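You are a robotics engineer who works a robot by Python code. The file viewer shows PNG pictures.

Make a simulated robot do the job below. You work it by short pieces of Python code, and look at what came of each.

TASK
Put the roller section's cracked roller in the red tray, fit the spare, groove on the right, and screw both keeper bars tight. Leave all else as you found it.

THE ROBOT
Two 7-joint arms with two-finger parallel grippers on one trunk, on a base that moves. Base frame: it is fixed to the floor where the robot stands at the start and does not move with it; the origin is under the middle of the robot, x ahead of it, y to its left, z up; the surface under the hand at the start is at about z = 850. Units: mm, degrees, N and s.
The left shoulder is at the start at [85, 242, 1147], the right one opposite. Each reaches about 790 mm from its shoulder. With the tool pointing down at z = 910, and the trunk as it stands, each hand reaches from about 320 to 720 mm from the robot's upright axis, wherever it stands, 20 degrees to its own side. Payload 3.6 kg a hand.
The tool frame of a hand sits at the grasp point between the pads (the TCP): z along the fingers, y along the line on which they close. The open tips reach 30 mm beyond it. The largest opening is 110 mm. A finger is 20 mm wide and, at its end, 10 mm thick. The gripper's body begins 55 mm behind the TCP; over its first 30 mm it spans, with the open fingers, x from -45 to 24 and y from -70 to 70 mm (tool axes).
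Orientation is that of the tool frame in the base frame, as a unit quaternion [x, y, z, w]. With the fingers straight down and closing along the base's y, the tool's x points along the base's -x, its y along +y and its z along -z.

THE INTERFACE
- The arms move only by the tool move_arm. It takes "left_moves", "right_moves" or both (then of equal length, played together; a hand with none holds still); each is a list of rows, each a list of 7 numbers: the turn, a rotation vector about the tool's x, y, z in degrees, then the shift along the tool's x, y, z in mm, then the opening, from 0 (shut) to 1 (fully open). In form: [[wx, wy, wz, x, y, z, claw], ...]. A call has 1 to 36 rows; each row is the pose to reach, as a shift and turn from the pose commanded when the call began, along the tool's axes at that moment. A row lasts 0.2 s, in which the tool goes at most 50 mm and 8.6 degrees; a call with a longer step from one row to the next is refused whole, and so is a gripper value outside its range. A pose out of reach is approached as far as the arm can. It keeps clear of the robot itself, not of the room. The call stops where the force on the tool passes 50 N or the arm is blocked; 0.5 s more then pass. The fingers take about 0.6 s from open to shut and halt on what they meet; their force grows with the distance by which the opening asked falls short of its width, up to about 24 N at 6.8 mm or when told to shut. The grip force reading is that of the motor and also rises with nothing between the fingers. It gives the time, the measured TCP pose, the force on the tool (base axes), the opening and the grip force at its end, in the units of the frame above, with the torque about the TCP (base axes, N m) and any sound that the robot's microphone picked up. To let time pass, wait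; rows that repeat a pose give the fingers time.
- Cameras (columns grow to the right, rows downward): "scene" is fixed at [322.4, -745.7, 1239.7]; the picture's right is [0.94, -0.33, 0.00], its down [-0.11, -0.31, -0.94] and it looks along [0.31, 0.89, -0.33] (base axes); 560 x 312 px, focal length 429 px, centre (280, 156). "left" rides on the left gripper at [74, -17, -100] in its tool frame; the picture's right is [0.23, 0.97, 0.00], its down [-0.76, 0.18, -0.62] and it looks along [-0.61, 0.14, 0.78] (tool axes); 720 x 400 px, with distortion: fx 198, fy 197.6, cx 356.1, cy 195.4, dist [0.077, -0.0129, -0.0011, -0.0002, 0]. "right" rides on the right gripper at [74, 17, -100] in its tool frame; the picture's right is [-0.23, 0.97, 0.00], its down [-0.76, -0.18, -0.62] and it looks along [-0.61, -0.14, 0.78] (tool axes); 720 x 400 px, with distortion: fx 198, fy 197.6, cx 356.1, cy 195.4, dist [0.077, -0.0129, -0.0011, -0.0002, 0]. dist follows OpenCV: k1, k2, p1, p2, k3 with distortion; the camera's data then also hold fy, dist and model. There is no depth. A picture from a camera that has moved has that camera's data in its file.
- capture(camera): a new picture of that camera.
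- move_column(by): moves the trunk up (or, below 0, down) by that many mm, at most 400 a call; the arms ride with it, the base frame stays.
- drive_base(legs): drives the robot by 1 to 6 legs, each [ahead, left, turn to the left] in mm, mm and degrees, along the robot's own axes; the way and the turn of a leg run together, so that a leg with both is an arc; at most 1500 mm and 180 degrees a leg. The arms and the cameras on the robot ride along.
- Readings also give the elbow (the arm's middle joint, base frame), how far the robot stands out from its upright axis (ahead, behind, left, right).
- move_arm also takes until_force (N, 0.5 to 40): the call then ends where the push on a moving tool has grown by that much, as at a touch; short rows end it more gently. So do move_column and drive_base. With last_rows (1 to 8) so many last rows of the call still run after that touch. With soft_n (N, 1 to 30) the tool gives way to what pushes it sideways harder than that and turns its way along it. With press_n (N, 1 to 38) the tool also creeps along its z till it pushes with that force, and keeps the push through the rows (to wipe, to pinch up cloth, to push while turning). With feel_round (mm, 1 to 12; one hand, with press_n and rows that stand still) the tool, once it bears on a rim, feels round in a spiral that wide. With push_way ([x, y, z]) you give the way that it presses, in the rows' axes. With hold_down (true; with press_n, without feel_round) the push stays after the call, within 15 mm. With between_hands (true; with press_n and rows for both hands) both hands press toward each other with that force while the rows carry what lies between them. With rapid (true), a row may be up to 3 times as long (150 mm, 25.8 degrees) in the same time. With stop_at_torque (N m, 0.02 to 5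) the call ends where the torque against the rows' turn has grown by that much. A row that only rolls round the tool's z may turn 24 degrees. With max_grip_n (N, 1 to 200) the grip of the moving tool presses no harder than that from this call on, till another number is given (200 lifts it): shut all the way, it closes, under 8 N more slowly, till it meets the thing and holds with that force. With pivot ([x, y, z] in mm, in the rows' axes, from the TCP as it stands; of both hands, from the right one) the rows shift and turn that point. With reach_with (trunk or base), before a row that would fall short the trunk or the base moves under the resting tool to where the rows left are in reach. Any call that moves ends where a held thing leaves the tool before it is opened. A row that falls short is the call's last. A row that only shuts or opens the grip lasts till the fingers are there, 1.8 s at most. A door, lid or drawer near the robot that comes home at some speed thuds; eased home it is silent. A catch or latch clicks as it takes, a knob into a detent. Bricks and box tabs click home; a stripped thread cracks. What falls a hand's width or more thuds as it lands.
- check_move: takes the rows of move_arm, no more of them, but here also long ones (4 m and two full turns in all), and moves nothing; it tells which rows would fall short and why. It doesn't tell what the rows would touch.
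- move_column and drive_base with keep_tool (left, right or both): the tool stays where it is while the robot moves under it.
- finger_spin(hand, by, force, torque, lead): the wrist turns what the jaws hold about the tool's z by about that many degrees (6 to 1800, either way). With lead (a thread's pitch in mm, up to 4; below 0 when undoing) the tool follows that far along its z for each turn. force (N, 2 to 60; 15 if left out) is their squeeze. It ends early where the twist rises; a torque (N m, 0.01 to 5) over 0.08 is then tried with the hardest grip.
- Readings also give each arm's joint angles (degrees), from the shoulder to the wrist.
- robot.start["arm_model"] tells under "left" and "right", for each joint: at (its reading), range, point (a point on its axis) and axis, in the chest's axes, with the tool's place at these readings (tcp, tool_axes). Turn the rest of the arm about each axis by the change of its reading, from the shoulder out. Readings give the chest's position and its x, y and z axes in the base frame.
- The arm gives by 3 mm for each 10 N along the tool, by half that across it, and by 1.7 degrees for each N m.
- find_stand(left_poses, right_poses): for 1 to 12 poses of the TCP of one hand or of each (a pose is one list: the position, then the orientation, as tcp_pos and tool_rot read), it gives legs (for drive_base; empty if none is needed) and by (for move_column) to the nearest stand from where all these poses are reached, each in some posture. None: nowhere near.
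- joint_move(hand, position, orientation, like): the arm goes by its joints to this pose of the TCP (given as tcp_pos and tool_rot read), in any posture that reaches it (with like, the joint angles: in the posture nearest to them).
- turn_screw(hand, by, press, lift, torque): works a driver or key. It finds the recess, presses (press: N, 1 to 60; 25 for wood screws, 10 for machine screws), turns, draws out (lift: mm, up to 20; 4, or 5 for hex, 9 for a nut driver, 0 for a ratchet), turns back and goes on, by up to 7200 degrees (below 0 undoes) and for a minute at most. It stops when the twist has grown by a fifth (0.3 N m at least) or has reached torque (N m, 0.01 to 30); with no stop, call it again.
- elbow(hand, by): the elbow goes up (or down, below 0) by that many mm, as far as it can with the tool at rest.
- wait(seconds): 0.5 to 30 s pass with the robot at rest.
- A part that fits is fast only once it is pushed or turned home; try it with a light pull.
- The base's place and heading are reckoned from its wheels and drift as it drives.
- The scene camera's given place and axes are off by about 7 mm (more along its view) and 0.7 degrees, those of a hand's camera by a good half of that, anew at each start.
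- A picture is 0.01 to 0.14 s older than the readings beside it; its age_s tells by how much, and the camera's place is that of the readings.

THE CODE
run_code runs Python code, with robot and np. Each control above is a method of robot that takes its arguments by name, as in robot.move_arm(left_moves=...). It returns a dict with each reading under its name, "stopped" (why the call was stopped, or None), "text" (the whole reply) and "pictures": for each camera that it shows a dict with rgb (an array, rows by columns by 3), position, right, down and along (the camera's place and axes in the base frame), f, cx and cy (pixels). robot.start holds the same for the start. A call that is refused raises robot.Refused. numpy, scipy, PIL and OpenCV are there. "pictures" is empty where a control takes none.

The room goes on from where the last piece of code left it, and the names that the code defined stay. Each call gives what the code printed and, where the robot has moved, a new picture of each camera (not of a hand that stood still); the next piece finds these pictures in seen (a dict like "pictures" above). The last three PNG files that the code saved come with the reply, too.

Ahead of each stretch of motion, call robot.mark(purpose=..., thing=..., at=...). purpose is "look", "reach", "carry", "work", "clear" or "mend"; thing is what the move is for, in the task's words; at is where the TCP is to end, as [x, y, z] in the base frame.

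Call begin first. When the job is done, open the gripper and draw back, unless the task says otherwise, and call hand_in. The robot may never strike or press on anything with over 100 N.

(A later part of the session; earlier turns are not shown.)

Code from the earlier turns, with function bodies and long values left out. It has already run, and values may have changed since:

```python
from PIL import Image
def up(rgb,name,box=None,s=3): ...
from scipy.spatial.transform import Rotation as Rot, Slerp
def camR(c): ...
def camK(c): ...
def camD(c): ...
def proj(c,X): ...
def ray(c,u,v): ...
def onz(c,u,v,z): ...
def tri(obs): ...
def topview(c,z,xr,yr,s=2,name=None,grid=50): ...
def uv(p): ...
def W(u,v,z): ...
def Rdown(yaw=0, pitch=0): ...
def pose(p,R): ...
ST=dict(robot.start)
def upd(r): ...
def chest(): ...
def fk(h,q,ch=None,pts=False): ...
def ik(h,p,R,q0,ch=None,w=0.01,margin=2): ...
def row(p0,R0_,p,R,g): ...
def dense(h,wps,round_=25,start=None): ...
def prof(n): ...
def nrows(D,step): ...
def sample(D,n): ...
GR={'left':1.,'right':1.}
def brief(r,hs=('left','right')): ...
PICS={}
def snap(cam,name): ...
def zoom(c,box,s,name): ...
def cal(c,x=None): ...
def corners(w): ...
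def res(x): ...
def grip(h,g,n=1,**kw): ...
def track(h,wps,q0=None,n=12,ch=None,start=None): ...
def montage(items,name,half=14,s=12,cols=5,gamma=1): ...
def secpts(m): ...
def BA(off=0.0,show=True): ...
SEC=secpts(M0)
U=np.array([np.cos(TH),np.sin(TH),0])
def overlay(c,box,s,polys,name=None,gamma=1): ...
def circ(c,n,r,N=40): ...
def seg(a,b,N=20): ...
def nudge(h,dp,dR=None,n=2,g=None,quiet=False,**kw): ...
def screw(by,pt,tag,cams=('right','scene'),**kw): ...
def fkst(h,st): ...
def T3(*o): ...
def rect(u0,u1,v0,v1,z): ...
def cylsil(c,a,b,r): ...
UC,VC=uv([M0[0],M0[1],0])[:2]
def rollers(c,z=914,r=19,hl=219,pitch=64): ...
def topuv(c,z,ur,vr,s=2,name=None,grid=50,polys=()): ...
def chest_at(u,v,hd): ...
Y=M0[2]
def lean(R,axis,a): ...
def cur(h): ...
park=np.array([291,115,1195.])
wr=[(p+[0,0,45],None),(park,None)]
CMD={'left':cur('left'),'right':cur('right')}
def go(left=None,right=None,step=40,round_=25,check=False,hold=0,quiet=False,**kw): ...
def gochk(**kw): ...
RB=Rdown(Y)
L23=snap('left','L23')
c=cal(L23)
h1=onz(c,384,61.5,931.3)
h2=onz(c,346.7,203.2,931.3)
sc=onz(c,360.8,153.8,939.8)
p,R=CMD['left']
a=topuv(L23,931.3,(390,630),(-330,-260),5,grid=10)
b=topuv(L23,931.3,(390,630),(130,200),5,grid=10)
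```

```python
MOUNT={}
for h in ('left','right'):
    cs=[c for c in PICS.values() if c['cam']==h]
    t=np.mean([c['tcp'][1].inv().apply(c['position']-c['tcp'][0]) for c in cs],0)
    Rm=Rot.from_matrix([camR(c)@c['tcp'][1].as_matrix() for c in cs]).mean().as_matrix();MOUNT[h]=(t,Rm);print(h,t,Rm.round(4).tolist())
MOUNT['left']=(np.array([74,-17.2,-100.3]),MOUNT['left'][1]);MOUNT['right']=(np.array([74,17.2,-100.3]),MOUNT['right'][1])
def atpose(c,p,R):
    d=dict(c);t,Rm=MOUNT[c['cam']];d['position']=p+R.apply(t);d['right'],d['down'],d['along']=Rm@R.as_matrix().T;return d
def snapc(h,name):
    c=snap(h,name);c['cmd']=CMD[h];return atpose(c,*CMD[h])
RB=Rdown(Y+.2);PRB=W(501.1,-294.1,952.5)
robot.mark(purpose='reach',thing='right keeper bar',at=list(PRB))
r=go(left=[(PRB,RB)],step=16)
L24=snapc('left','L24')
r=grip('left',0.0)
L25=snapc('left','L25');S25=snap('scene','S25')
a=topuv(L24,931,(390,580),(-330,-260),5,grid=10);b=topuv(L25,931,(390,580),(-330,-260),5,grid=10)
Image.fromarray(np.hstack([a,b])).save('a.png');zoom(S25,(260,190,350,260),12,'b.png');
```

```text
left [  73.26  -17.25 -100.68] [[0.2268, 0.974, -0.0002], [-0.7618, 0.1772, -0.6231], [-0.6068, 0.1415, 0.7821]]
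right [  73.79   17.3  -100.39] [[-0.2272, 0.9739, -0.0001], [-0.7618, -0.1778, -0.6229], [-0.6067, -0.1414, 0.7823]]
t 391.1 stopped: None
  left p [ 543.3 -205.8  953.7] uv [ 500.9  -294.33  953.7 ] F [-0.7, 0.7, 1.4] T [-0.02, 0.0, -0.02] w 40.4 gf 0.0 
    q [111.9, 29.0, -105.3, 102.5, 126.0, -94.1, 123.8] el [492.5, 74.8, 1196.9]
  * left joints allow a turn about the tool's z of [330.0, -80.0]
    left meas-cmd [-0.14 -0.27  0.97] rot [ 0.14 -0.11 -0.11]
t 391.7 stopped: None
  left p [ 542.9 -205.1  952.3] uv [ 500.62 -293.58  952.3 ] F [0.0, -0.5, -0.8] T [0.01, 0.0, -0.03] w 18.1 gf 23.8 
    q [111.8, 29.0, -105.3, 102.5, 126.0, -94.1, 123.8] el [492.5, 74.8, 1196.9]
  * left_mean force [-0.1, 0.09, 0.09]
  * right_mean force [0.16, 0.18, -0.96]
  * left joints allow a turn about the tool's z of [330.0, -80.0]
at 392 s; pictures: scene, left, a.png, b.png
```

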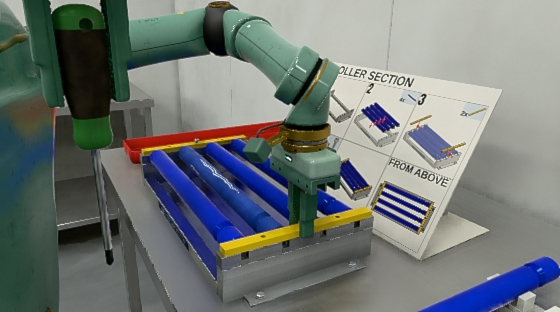

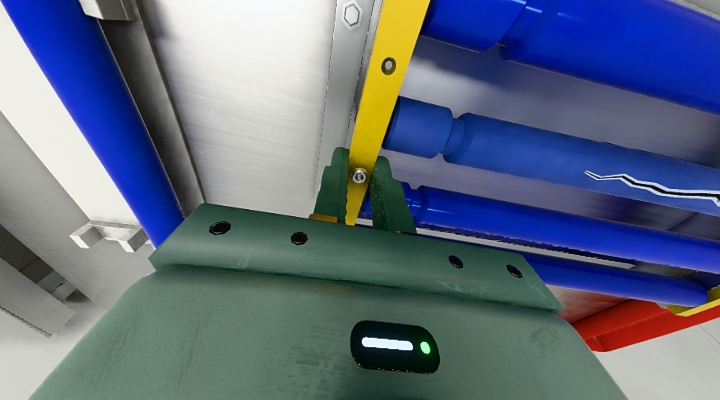

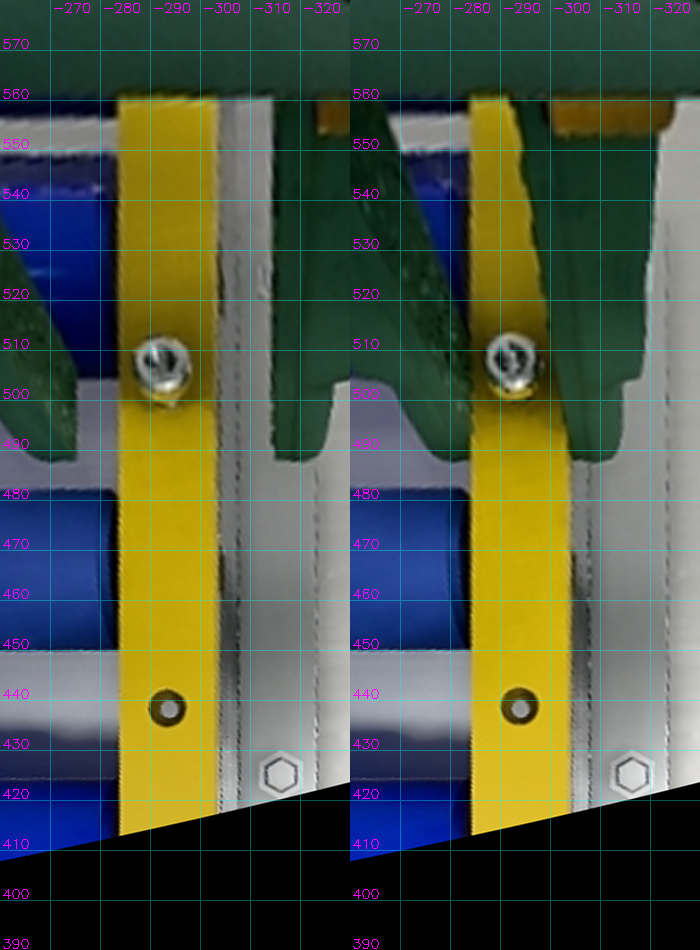

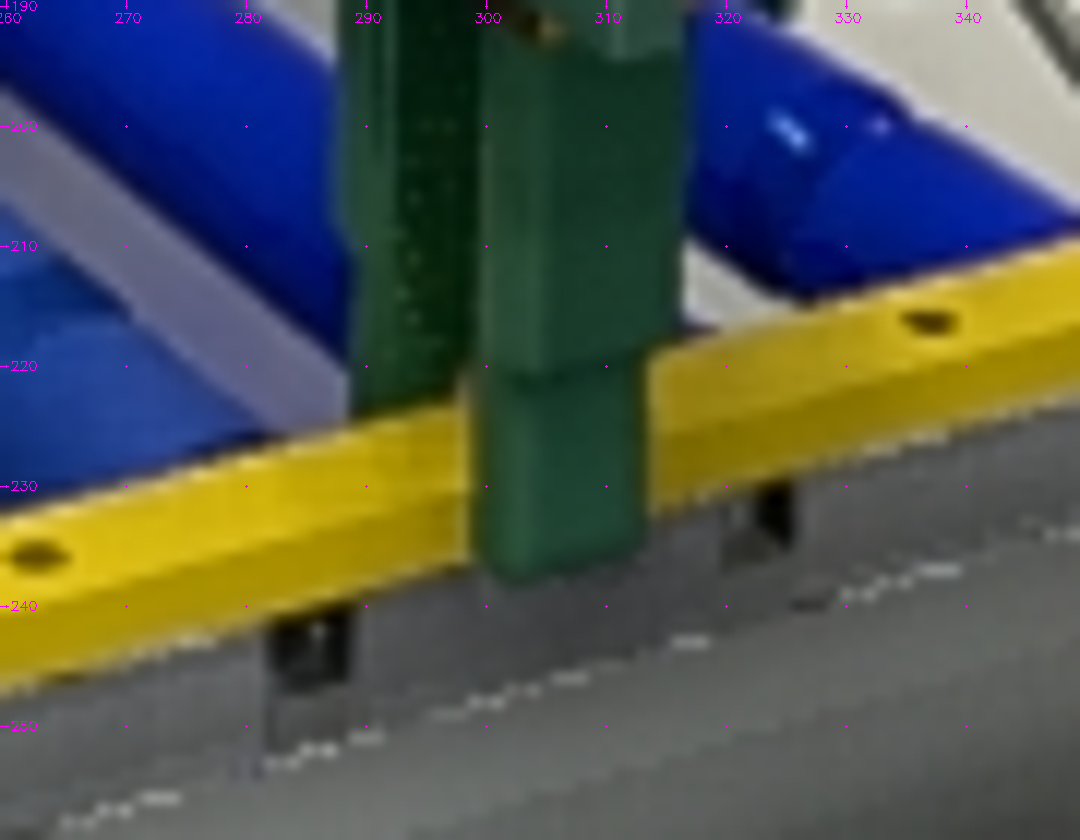

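```python
PKR=W(548,-392,952.5-71)
robot.mark(purpose='carry',thing='right keeper bar',at=list(PKR))
r=go(left=[(PRB+[0,0,26],RB)],step=8,until_force=10)
L26=snapc('left','L26');S26=snap('scene','S26')
zoom(L26,(300,0,460,230),5,'a.png');zoom(S26,(210,170,380,270),9,'b.png');
```

```text
t 393.4 stopped: None
  left p [ 542.5 -206.4  977.6] uv [ 500.01 -294.79  977.6 ] F [-0.2, -0.1, 0.4] T [0.02, -0.01, -0.01] w 18.1 gf 23.9 
    q [114.9, 28.9, -104.7, 102.3, 130.0, -96.1, 124.2] el [491.7, 74.9, 1211.0]
  * left joints allow a turn about the tool's z of [330.0, -80.0]
    left meas-cmd [-0.95 -0.99 -0.94] rot [ 0.12 -0.06 -0.05]
at 393 s; pictures: scene, left, a.png, b.png
```

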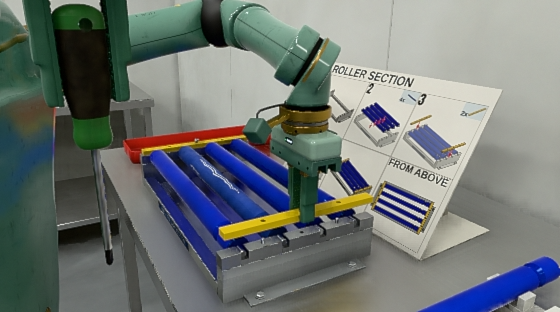

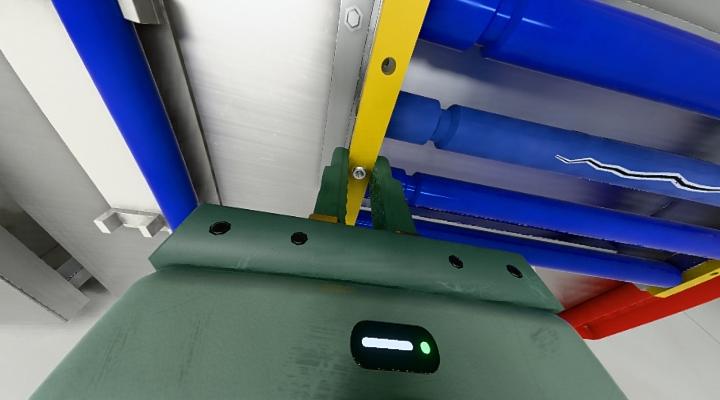

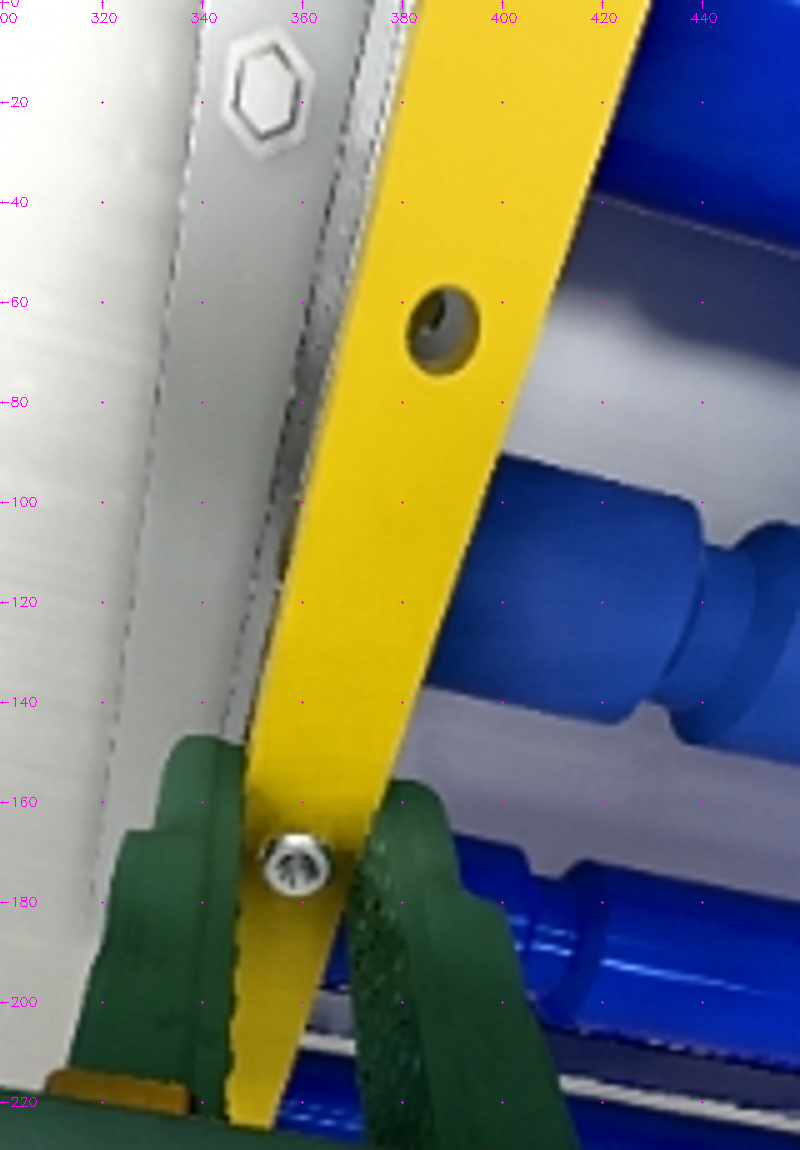

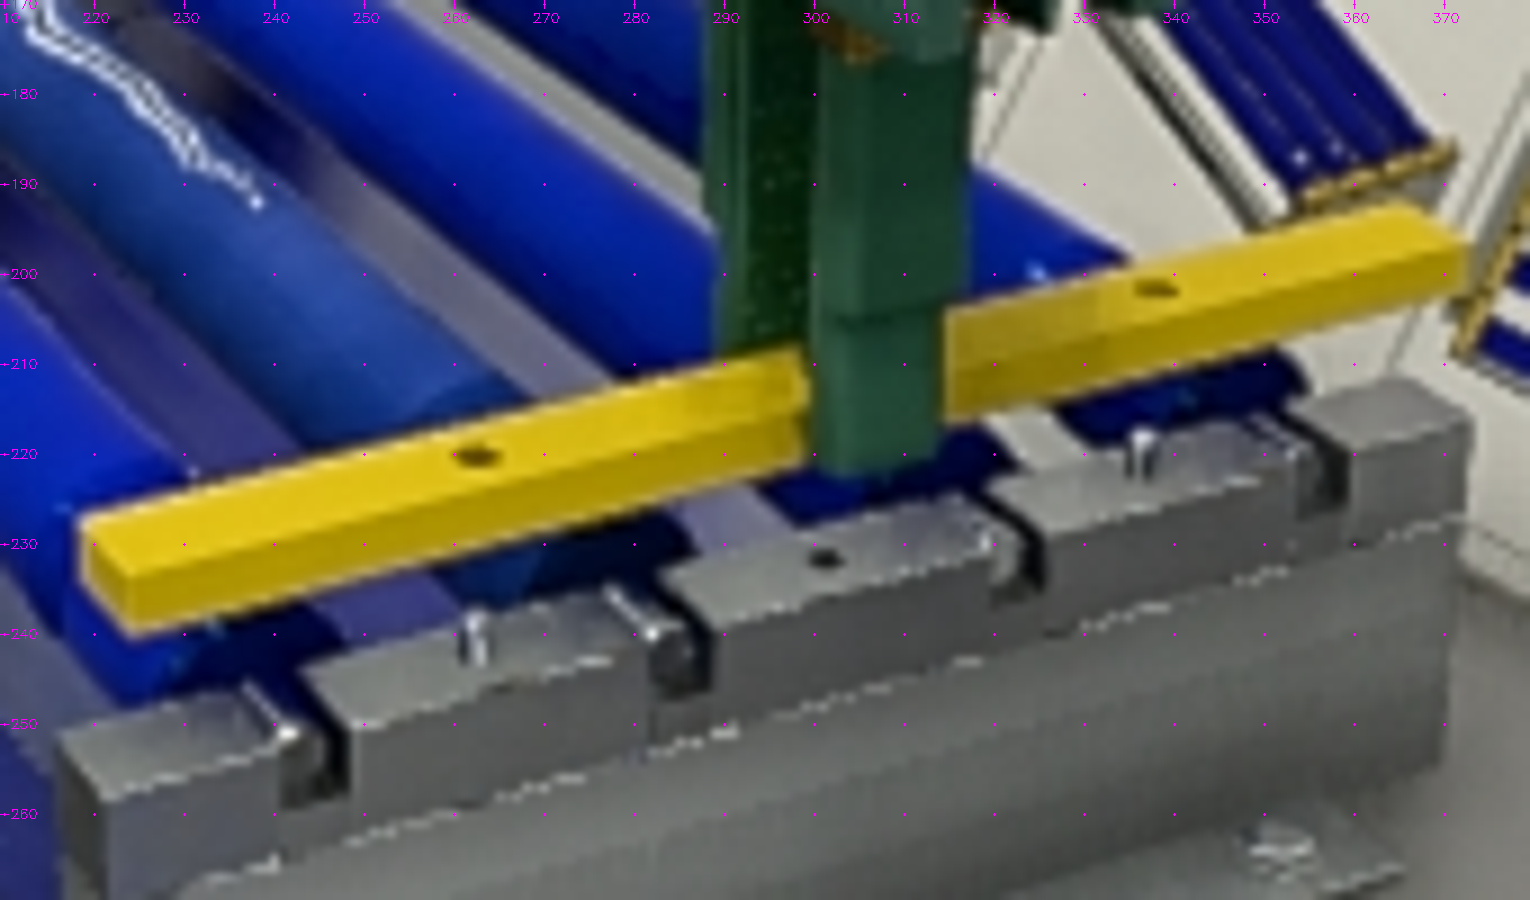

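```python
PKR=W(548,-392,881.3)
r=gochk(left=[(W(548,-392,985),RB),(PKR+[0,0,10],RB)],step=28,round_=12)
r=go(left=[(PKR,RB)],step=4,hold=2)
L27=snapc('left','L27');S27=snap('scene','S27')
zoom(L27,(300,0,460,230),5,'a.png');
```

```text
10 rows: every row is in reach
t 395.8 stopped: None
  left p [ 607.6 -292.9  890.6] uv [ 549.61 -391.01  890.6 ] F [-1.6, 0.3, -1.2] T [-0.02, 0.01, -0.01] w 18.1 gf 23.8 
    q [100.9, 9.4, -104.2, 68.8, 123.0, -92.1, 110.3] el [497.1, -31.8, 1144.3]
  * left joints allow a turn about the tool's z of [290.0, -80.0]
    left meas-cmd [ 1.04  0.34 -0.64] rot [ 0.12 -0.08 -0.11]
t 397.2 stopped: None
  left p [ 605.4 -295.2  881.1] uv [ 547.06 -392.91  881.1 ] F [0.2, -0.2, 0.3] T [-0.04, 0.01, 0.01] w 18.1 gf 24.1 
    q [99.9, 9.1, -104.4, 68.3, 121.9, -91.3, 110.0] el [496.9, -35.7, 1136.0]
  * left_mean force [-0.4, -0.07, -0.67]
  * right_mean force [0.4, -0.08, -0.71]
  * left joints allow a turn about the tool's z of [290.0, -80.0]
    left meas-cmd [-0.45 -0.82  0.08] rot [ 0.15 -0.12 -0.1 ]
at 397 s; pictures: scene, left, a.png
```

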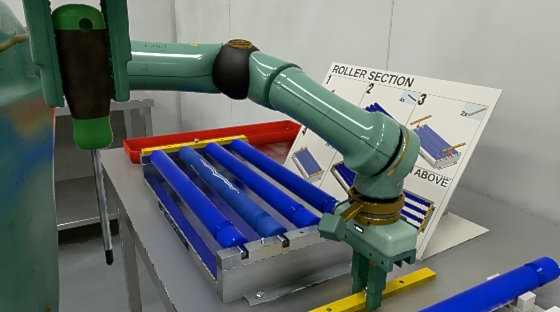

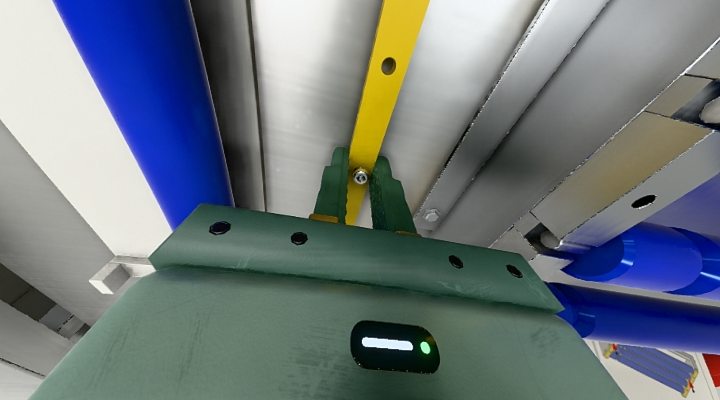

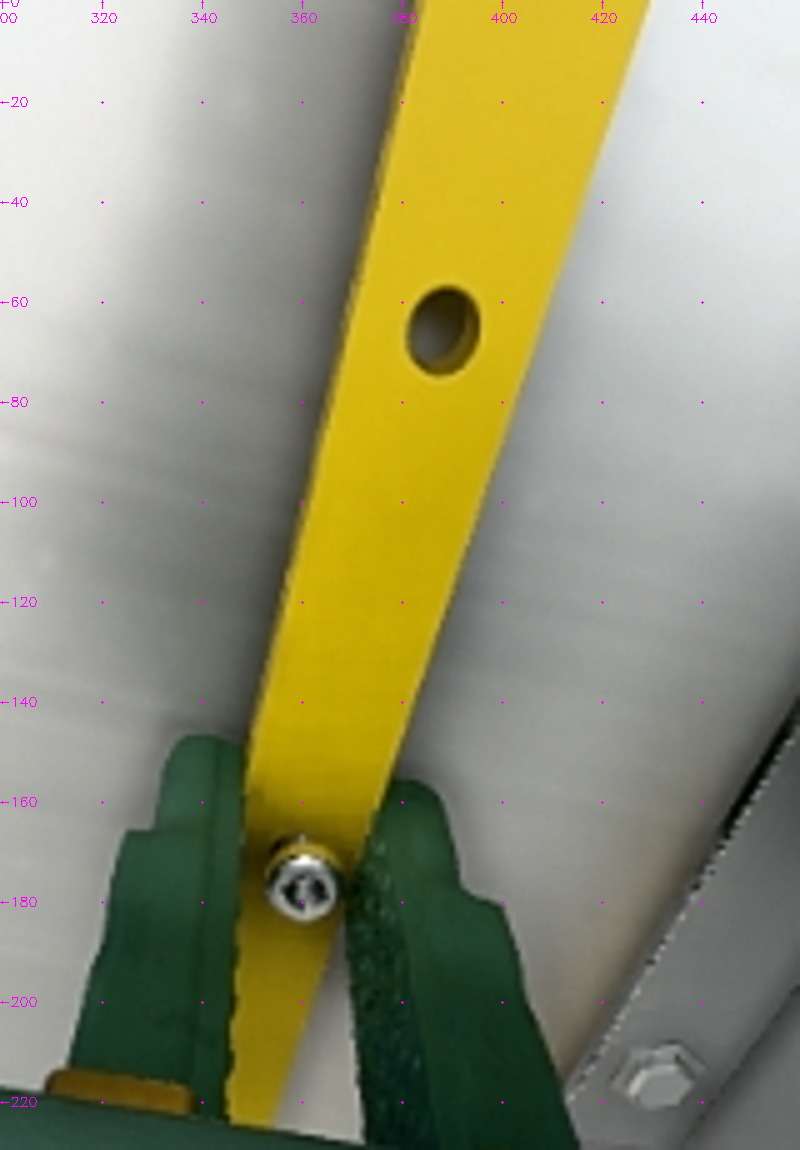

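```python
def rows(h,lst,**kw):
    p0,Q0=CMD[h];r=upd(robot.move_arm(**{h+'_moves':[row(p0,Q0,*e) for e in lst]},**kw));GR[h]=lst[-1][2]
    CMD[h]=(np.array(lst[-1][0]),lst[-1][1]) if r['stopped'] is None else cur(h)
    brief(r,(h,));return r
PKR=PKR-[0,0,1.0]
r=rows('left',[(PKR,RB,0.),(PKR,RB,.33)])
L28=snapc('left','L28')
PLB=W(499.5,169.9,952.5)
robot.mark(purpose='reach',thing='left keeper bar',at=list(PLB))
r=gochk(left=[(PKR+[0,0,125],RB,.34),(PLB+[0,0,65],RB,.36),(PLB+[0,0,35],RB,.36)],round_=14,step=45)
L29=snapc('left','L29');S29=snap('scene','S29')
a=topuv(L28,858.8,(440,660),(-430,-360),5,grid=10);b=topuv(L29,931,(390,610),(135,205),5,grid=10)
Image.fromarray(np.hstack([b,a])).save('a.png')
```

```text
t 397.9 stopped: None
  left p [ 606.  -294.8  880.6] uv [ 547.72 -392.62  880.6 ] F [-0.3, 0.3, 1.0] T [-0.06, -0.03, -0.02] w 35.8 gf 0.1 
    q [99.7, 9.1, -104.4, 68.4, 121.8, -91.1, 110.0] el [496.9, -35.7, 1136.0]
  * left joints allow a turn about the tool's z of [290.0, -80.0]
19 rows: every row is in reach
t 402.1 stopped: None
  left p [462.1 250.2 986. ] uv [497.63 168.83 986.  ] F [-0.3, -0.1, -0.4] T [0.01, -0.01, 0.03] w 39.1 gf 0.0 
    q [129.6, 110.7, -104.9, 118.3, 137.1, -134.3, 82.5] el [194.3, 330.6, 1100.0]
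  * left joints allow a turn about the tool's z of [270.0, -100.0]
    left meas-cmd [-1.97 -1.36 -0.96] rot [-0.03  0.19 -0.22]
at 402 s; pictures: scene, left, a.png
```

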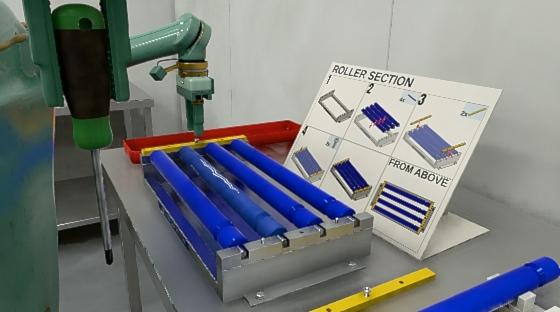

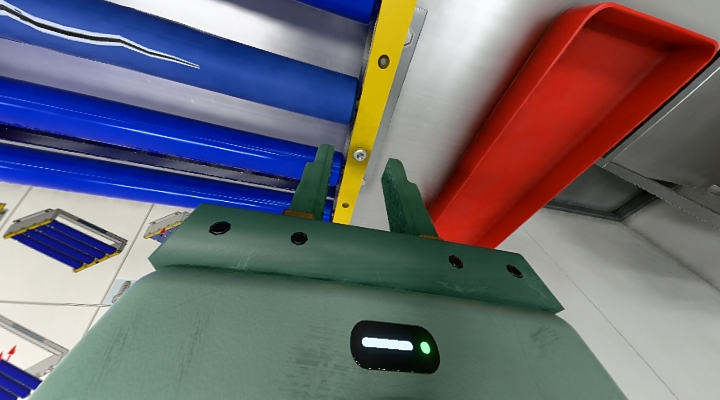

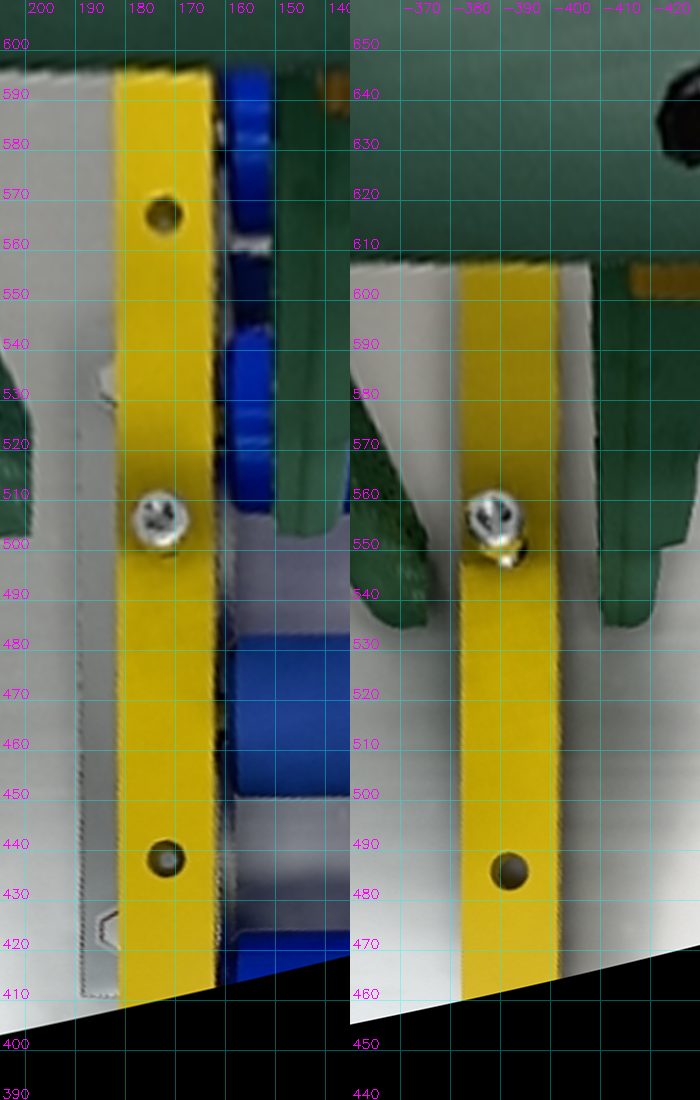

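```python
PLB=W(501.3,171.5,953.0)
r=go(left=[(PLB,RB)],step=16)
L30=snapc('left','L30')
r=grip('left',0.0)
L31=snapc('left','L31');S31=snap('scene','S31')
assert 16<r['left_grip_width']<21
PKL=W(505,258,881.3)
robot.mark(purpose='carry',thing='left keeper bar',at=list(PKL))
r=go(left=[(PLB+[0,0,26],RB)],step=8,until_force=10)
L32=snapc('left','L32');S32=snap('scene','S32')
Image.fromarray(np.hstack([topuv(c,z,(390,580),(135,205),5,grid=10) for c,z in ((L30,931.5),(L31,931.5),(L32,957.5))])).save('a.png');zoom(S32,(130,100,260,175),10,'b.png');
```

```text
t 403.2 stopped: None
  left p [463.7 253.9 953.6] uv [499.83 172.21 953.6 ] F [-0.3, 0.7, -0.7] T [0.0, 0.02, 0.0] w 39.1 gf 0.1 
    q [131.2, 112.2, -112.0, 117.7, 128.1, -126.5, 76.1] el [188.8, 328.4, 1091.2]
  * left joints allow a turn about the tool's z of [270.0, -100.0]
    left meas-cmd [-1.38  0.12  0.37] rot [-0.03  0.21 -0.06]
t 403.8 stopped: None
  left p [465.7 254.  953.2] uv [501.82 171.97 953.2 ] F [0.2, -0.5, -0.6] T [-0.01, 0.03, -0.01] w 17.9 gf 24.0 
    q [131.2, 112.1, -112.2, 117.8, 128.0, -126.4, 76.1] el [189.7, 328.8, 1090.6]
  * left_mean force [0.42, -0.24, 0.22]
  * right_mean force [0.12, 0.12, -0.67]
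  * left joints allow a turn about the tool's z of [270.0, -100.0]
t 405.5 stopped: None
  left p [466.  252.2 978.9] uv [501.81 170.14 978.9 ] F [-0.8, -0.3, 0.1] T [-0.01, 0.02, -0.01] w 17.9 gf 23.8 
    q [127.7, 110.4, -105.0, 117.4, 134.3, -130.8, 79.5] el [195.5, 330.4, 1105.0]
  * left joints allow a turn about the tool's z of [270.0, -100.0]
    left meas-cmd [ 0.24 -1.24  0.41] rot [-0.01  0.2  -0.14]
at 406 s; pictures: scene, left, a.png, b.png
```

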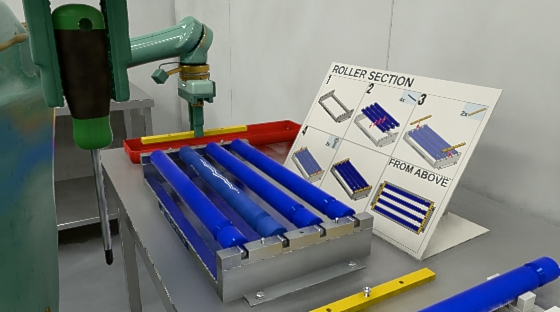

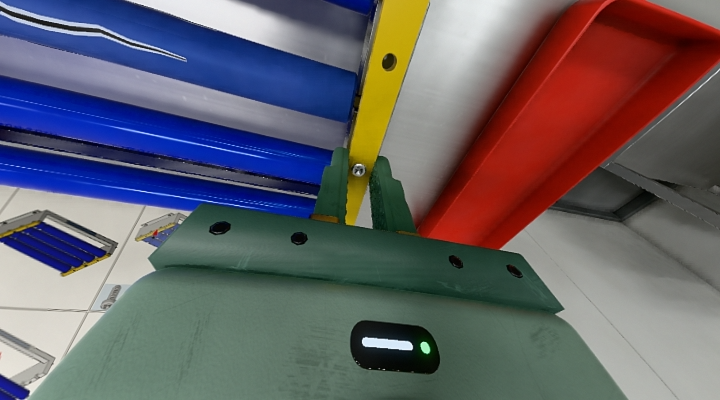

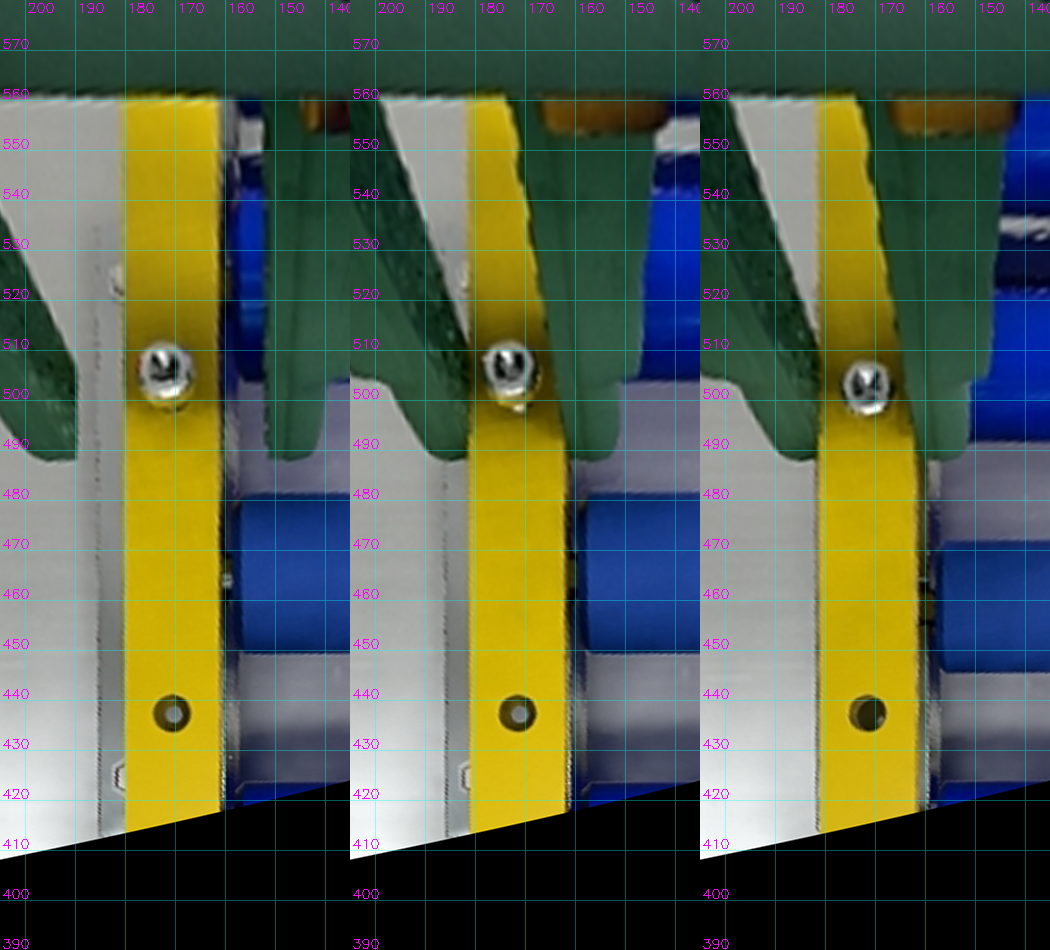

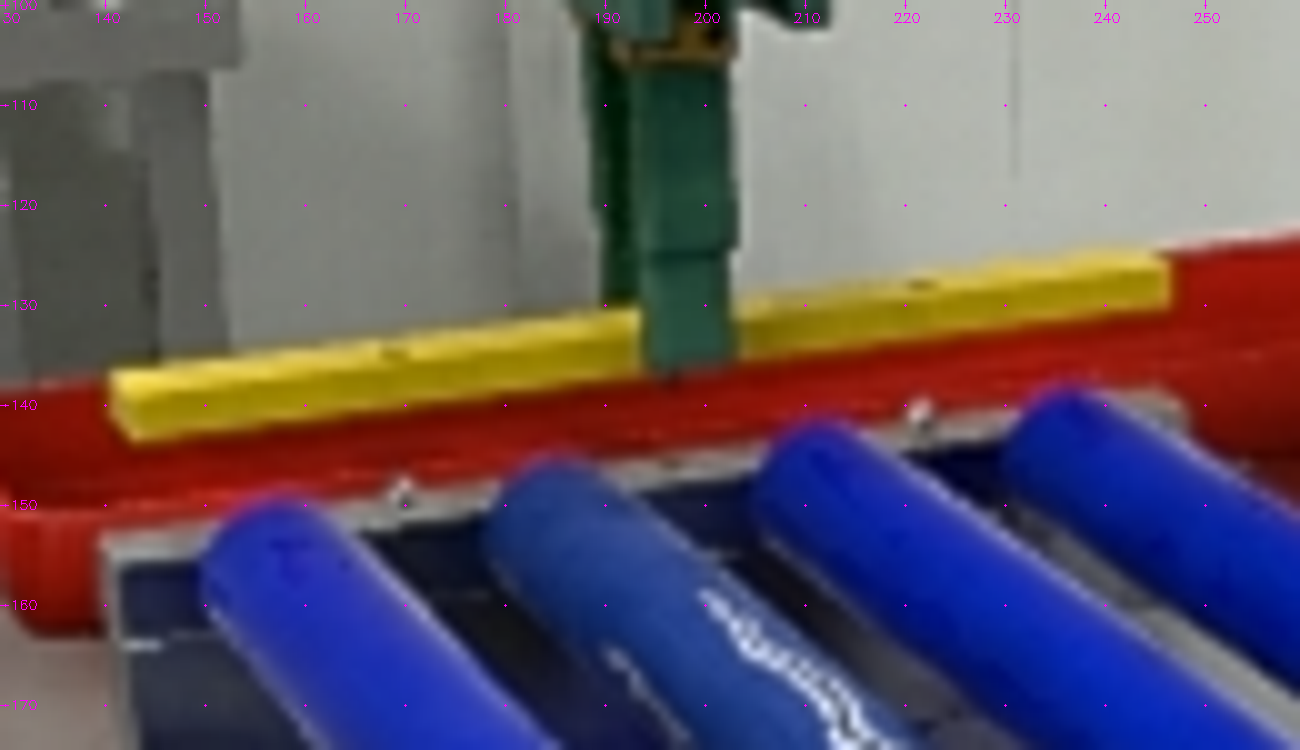

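```python
PKL=W(505,258,880.8)
r=gochk(left=[(W(505,258,985),RB),(PKL+[0,0,10],RB)],step=28,round_=12)
r=go(left=[(PKL,RB)],step=4,hold=1)
fz=r['left_mean force'][2] if 'left_mean force' in r else r['left_wrist_force'][2]
print('fz',fz)
assert fz<8
r=rows('left',[(PKL,RB,.33)])
L33=snapc('left','L33')
RRo=Rdown(Y-90+.1);PRO=W(469.4,-61.2,926)
robot.mark(purpose='reach',thing='cracked roller',at=list(PRO))
r=gochk(left=[(PKL+[0,0,120],RB,.35),(PRO+[0,0,85],RRo,.44),(PRO+[0,0,52],RRo,.44)],round_=14,step=44)
L34=snapc('left','L34');S34=snap('scene','S34')
a=topuv(L33,859.3,(380,600),(220,290),5,grid=10);b=topuv(L34,914.5,(380,600),(-200,40),5,grid=10)
Image.fromarray(np.hstack([a,b])).save('a.png')
```

```text
9 rows: every row is in reach
t 407.7 stopped: None
  left p [453.4 338.2 892. ] uv [503.87 257.04 892.  ] F [0.0, 0.6, -0.6] T [0.0, 0.0, 0.01] w 17.9 gf 23.7 
    q [144.3, 121.5, -122.9, 103.4, 114.6, -125.6, 54.9] el [169.8, 314.8, 1035.7]
  * left joints allow a turn about the tool's z of [240.0, -120.0]
    left meas-cmd [-1.04 -1.28  0.91] rot [ 0.06  0.02 -0.1 ]
t 409.0 stopped: None
  left p [455.8 338.4 881.5] uv [506.27 256.83 881.5 ] F [-0.3, -0.5, 0.3] T [0.0, 0.02, 0.02] w 17.9 gf 24.2 
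    q [145.1, 121.8, -124.7, 102.7, 112.6, -123.7, 53.4] el [168.3, 314.3, 1032.3]
  * left joints allow a turn about the tool's z of [240.0, -120.0]
    left meas-cmd [ 0.85 -1.23  1.03] rot [ 0.07 -0.   -0.1 ]
fz 0.3
t 409.7 stopped: None
  left p [455.3 337.9 881.7] uv [505.69 256.42 881.7 ] F [-0.2, -0.7, -0.8] T [-0.01, 0.0, -0.01] w 35.8 gf 0.1 
    q [144.9, 121.9, -124.6, 102.9, 112.6, -123.7, 53.5] el [167.8, 310.5, 1034.1]
  * left_mean force [-0.05, 0.09, -0.05]
  * right_mean force [0.41, 0.08, -0.71]
  * left joints allow a turn about the tool's z of [240.0, -120.0]
18 rows: every row is in reach
t 413.8 stopped: None
  left p [472.8  18.1 978.2] uv [469.1  -61.76 978.2 ] F [-0.6, 0.1, 0.5] T [0.0, -0.03, -0.01] w 48.0 gf 0.1 
    q [120.4, 75.9, -107.1, 134.9, 128.9, -106.9, 26.4] el [354.8, 283.7, 1174.8]
  * left joints allow a turn about the tool's z of [200.0, -150.0]
    left meas-cmd [-0.46 -1.14  0.27] rot [-0.01 -0.11  0.03]
at 414 s; pictures: scene, left, a.png
```

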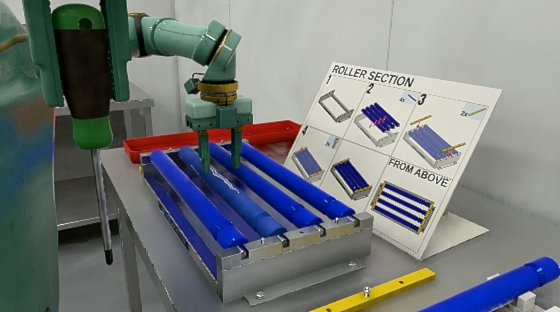

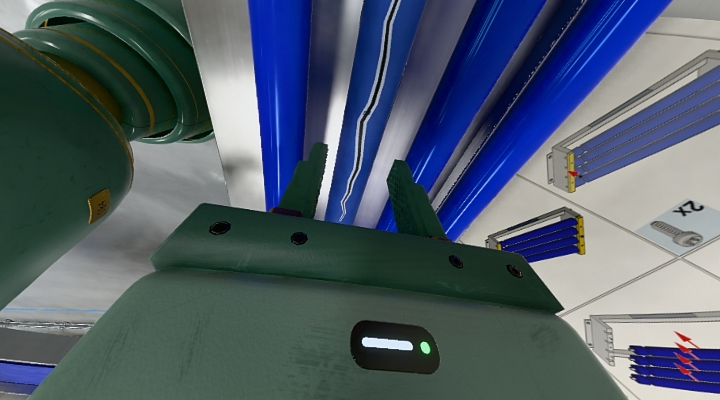

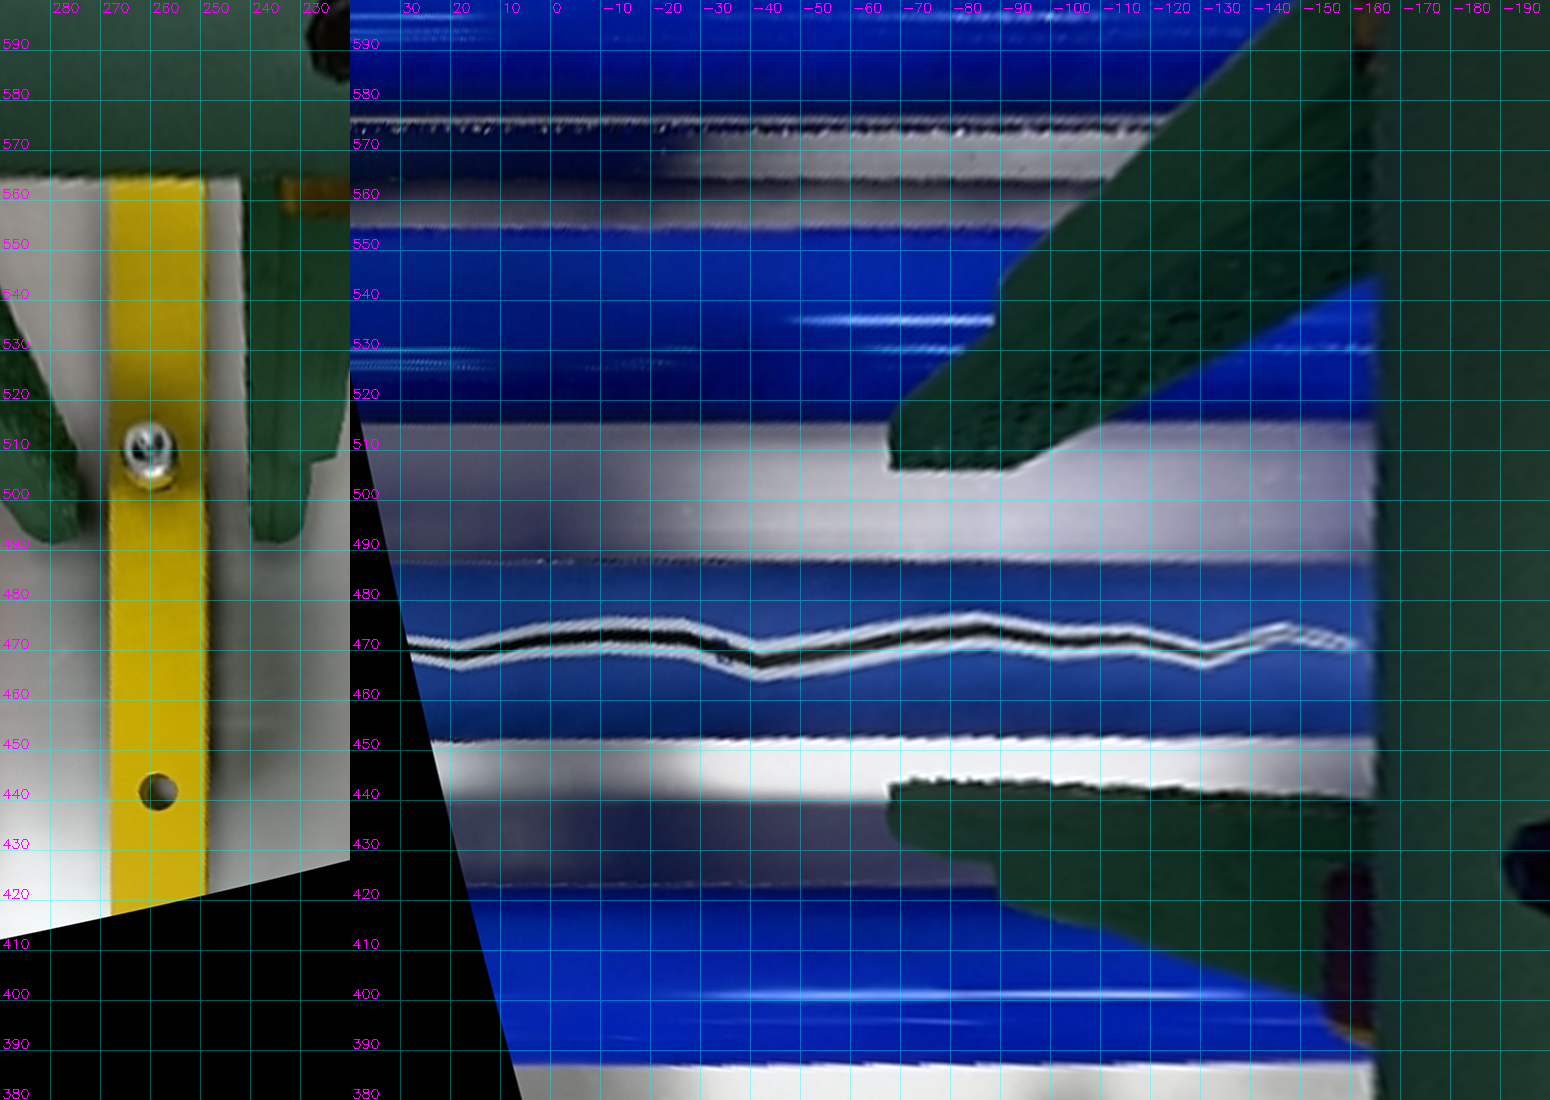

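```python
r=go(left=[(PRO,RRo)],step=20)
L35=snapc('left','L35');S35=snap('scene','S35')
r=grip('left',0.0)
L36=snapc('left','L36');S36=snap('scene','S36')
assert 30<r['left_grip_width']<38
PTR=W(639,366,884)
robot.mark(purpose='carry',thing='cracked roller',at=list(PTR))
r=go(left=[(PRO+[0,0,22],RRo)],step=8,hold=1,until_force=20)
L37=snapc('left','L37');S37=snap('scene','S37')
zoom(S37,(130,110,380,280),6,'a.png')
RT=lean(Rdown(Y),U,12)
tray=[rect(374,903,313,431,886)]
overlay(L29,(360,0,720,260),4,tray,'b.png');
```

```text
t 415.1 stopped: None
  left p [473.1  18.5 926.6] uv [469.46 -61.42 926.6 ] F [0.2, -0.1, 0.6] T [-0.01, -0.01, -0.06] w 48.0 gf 0.1 
    q [111.4, 75.6, -109.2, 134.6, 115.9, -98.4, 23.1] el [362.5, 281.9, 1156.2]
  * left joints allow a turn about the tool's z of [200.0, -150.0]
    left meas-cmd [-0.07 -0.96  0.05] rot [ 0.01 -0.09  0.02]
t 415.7 stopped: None
  left p [473.   18.8 926.9] uv [469.41 -61.1  926.9 ] F [-0.4, 0.3, -0.8] T [0.04, 0.04, 0.02] w 34.4 gf 24.4 
    q [111.5, 75.7, -109.2, 134.6, 116.1, -98.5, 23.1] el [362.5, 281.9, 1156.2]
  * left_mean force [0.06, -0.29, 0.1]
  * right_mean force [0.05, 0.15, -0.61]
  * left joints allow a turn about the tool's z of [200.0, -150.0]
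t 417.2 stopped: None
  left p [474.9  18.7 947. ] uv [471.27 -61.52 947.  ] F [0.0, 0.5, -2.5] T [0.0, -0.01, 0.0] w 34.4 gf 24.0 
    q [114.5, 76.1, -107.6, 134.8, 121.5, -102.4, 24.3] el [360.9, 287.3, 1164.4]
  * left joints allow a turn about the tool's z of [200.0, -150.0]
    left meas-cmd [ 1.19 -0.39 -0.81] rot [ 0.05 -0.03  0.05]
at 417 s; pictures: scene, left, a.png, b.png
```

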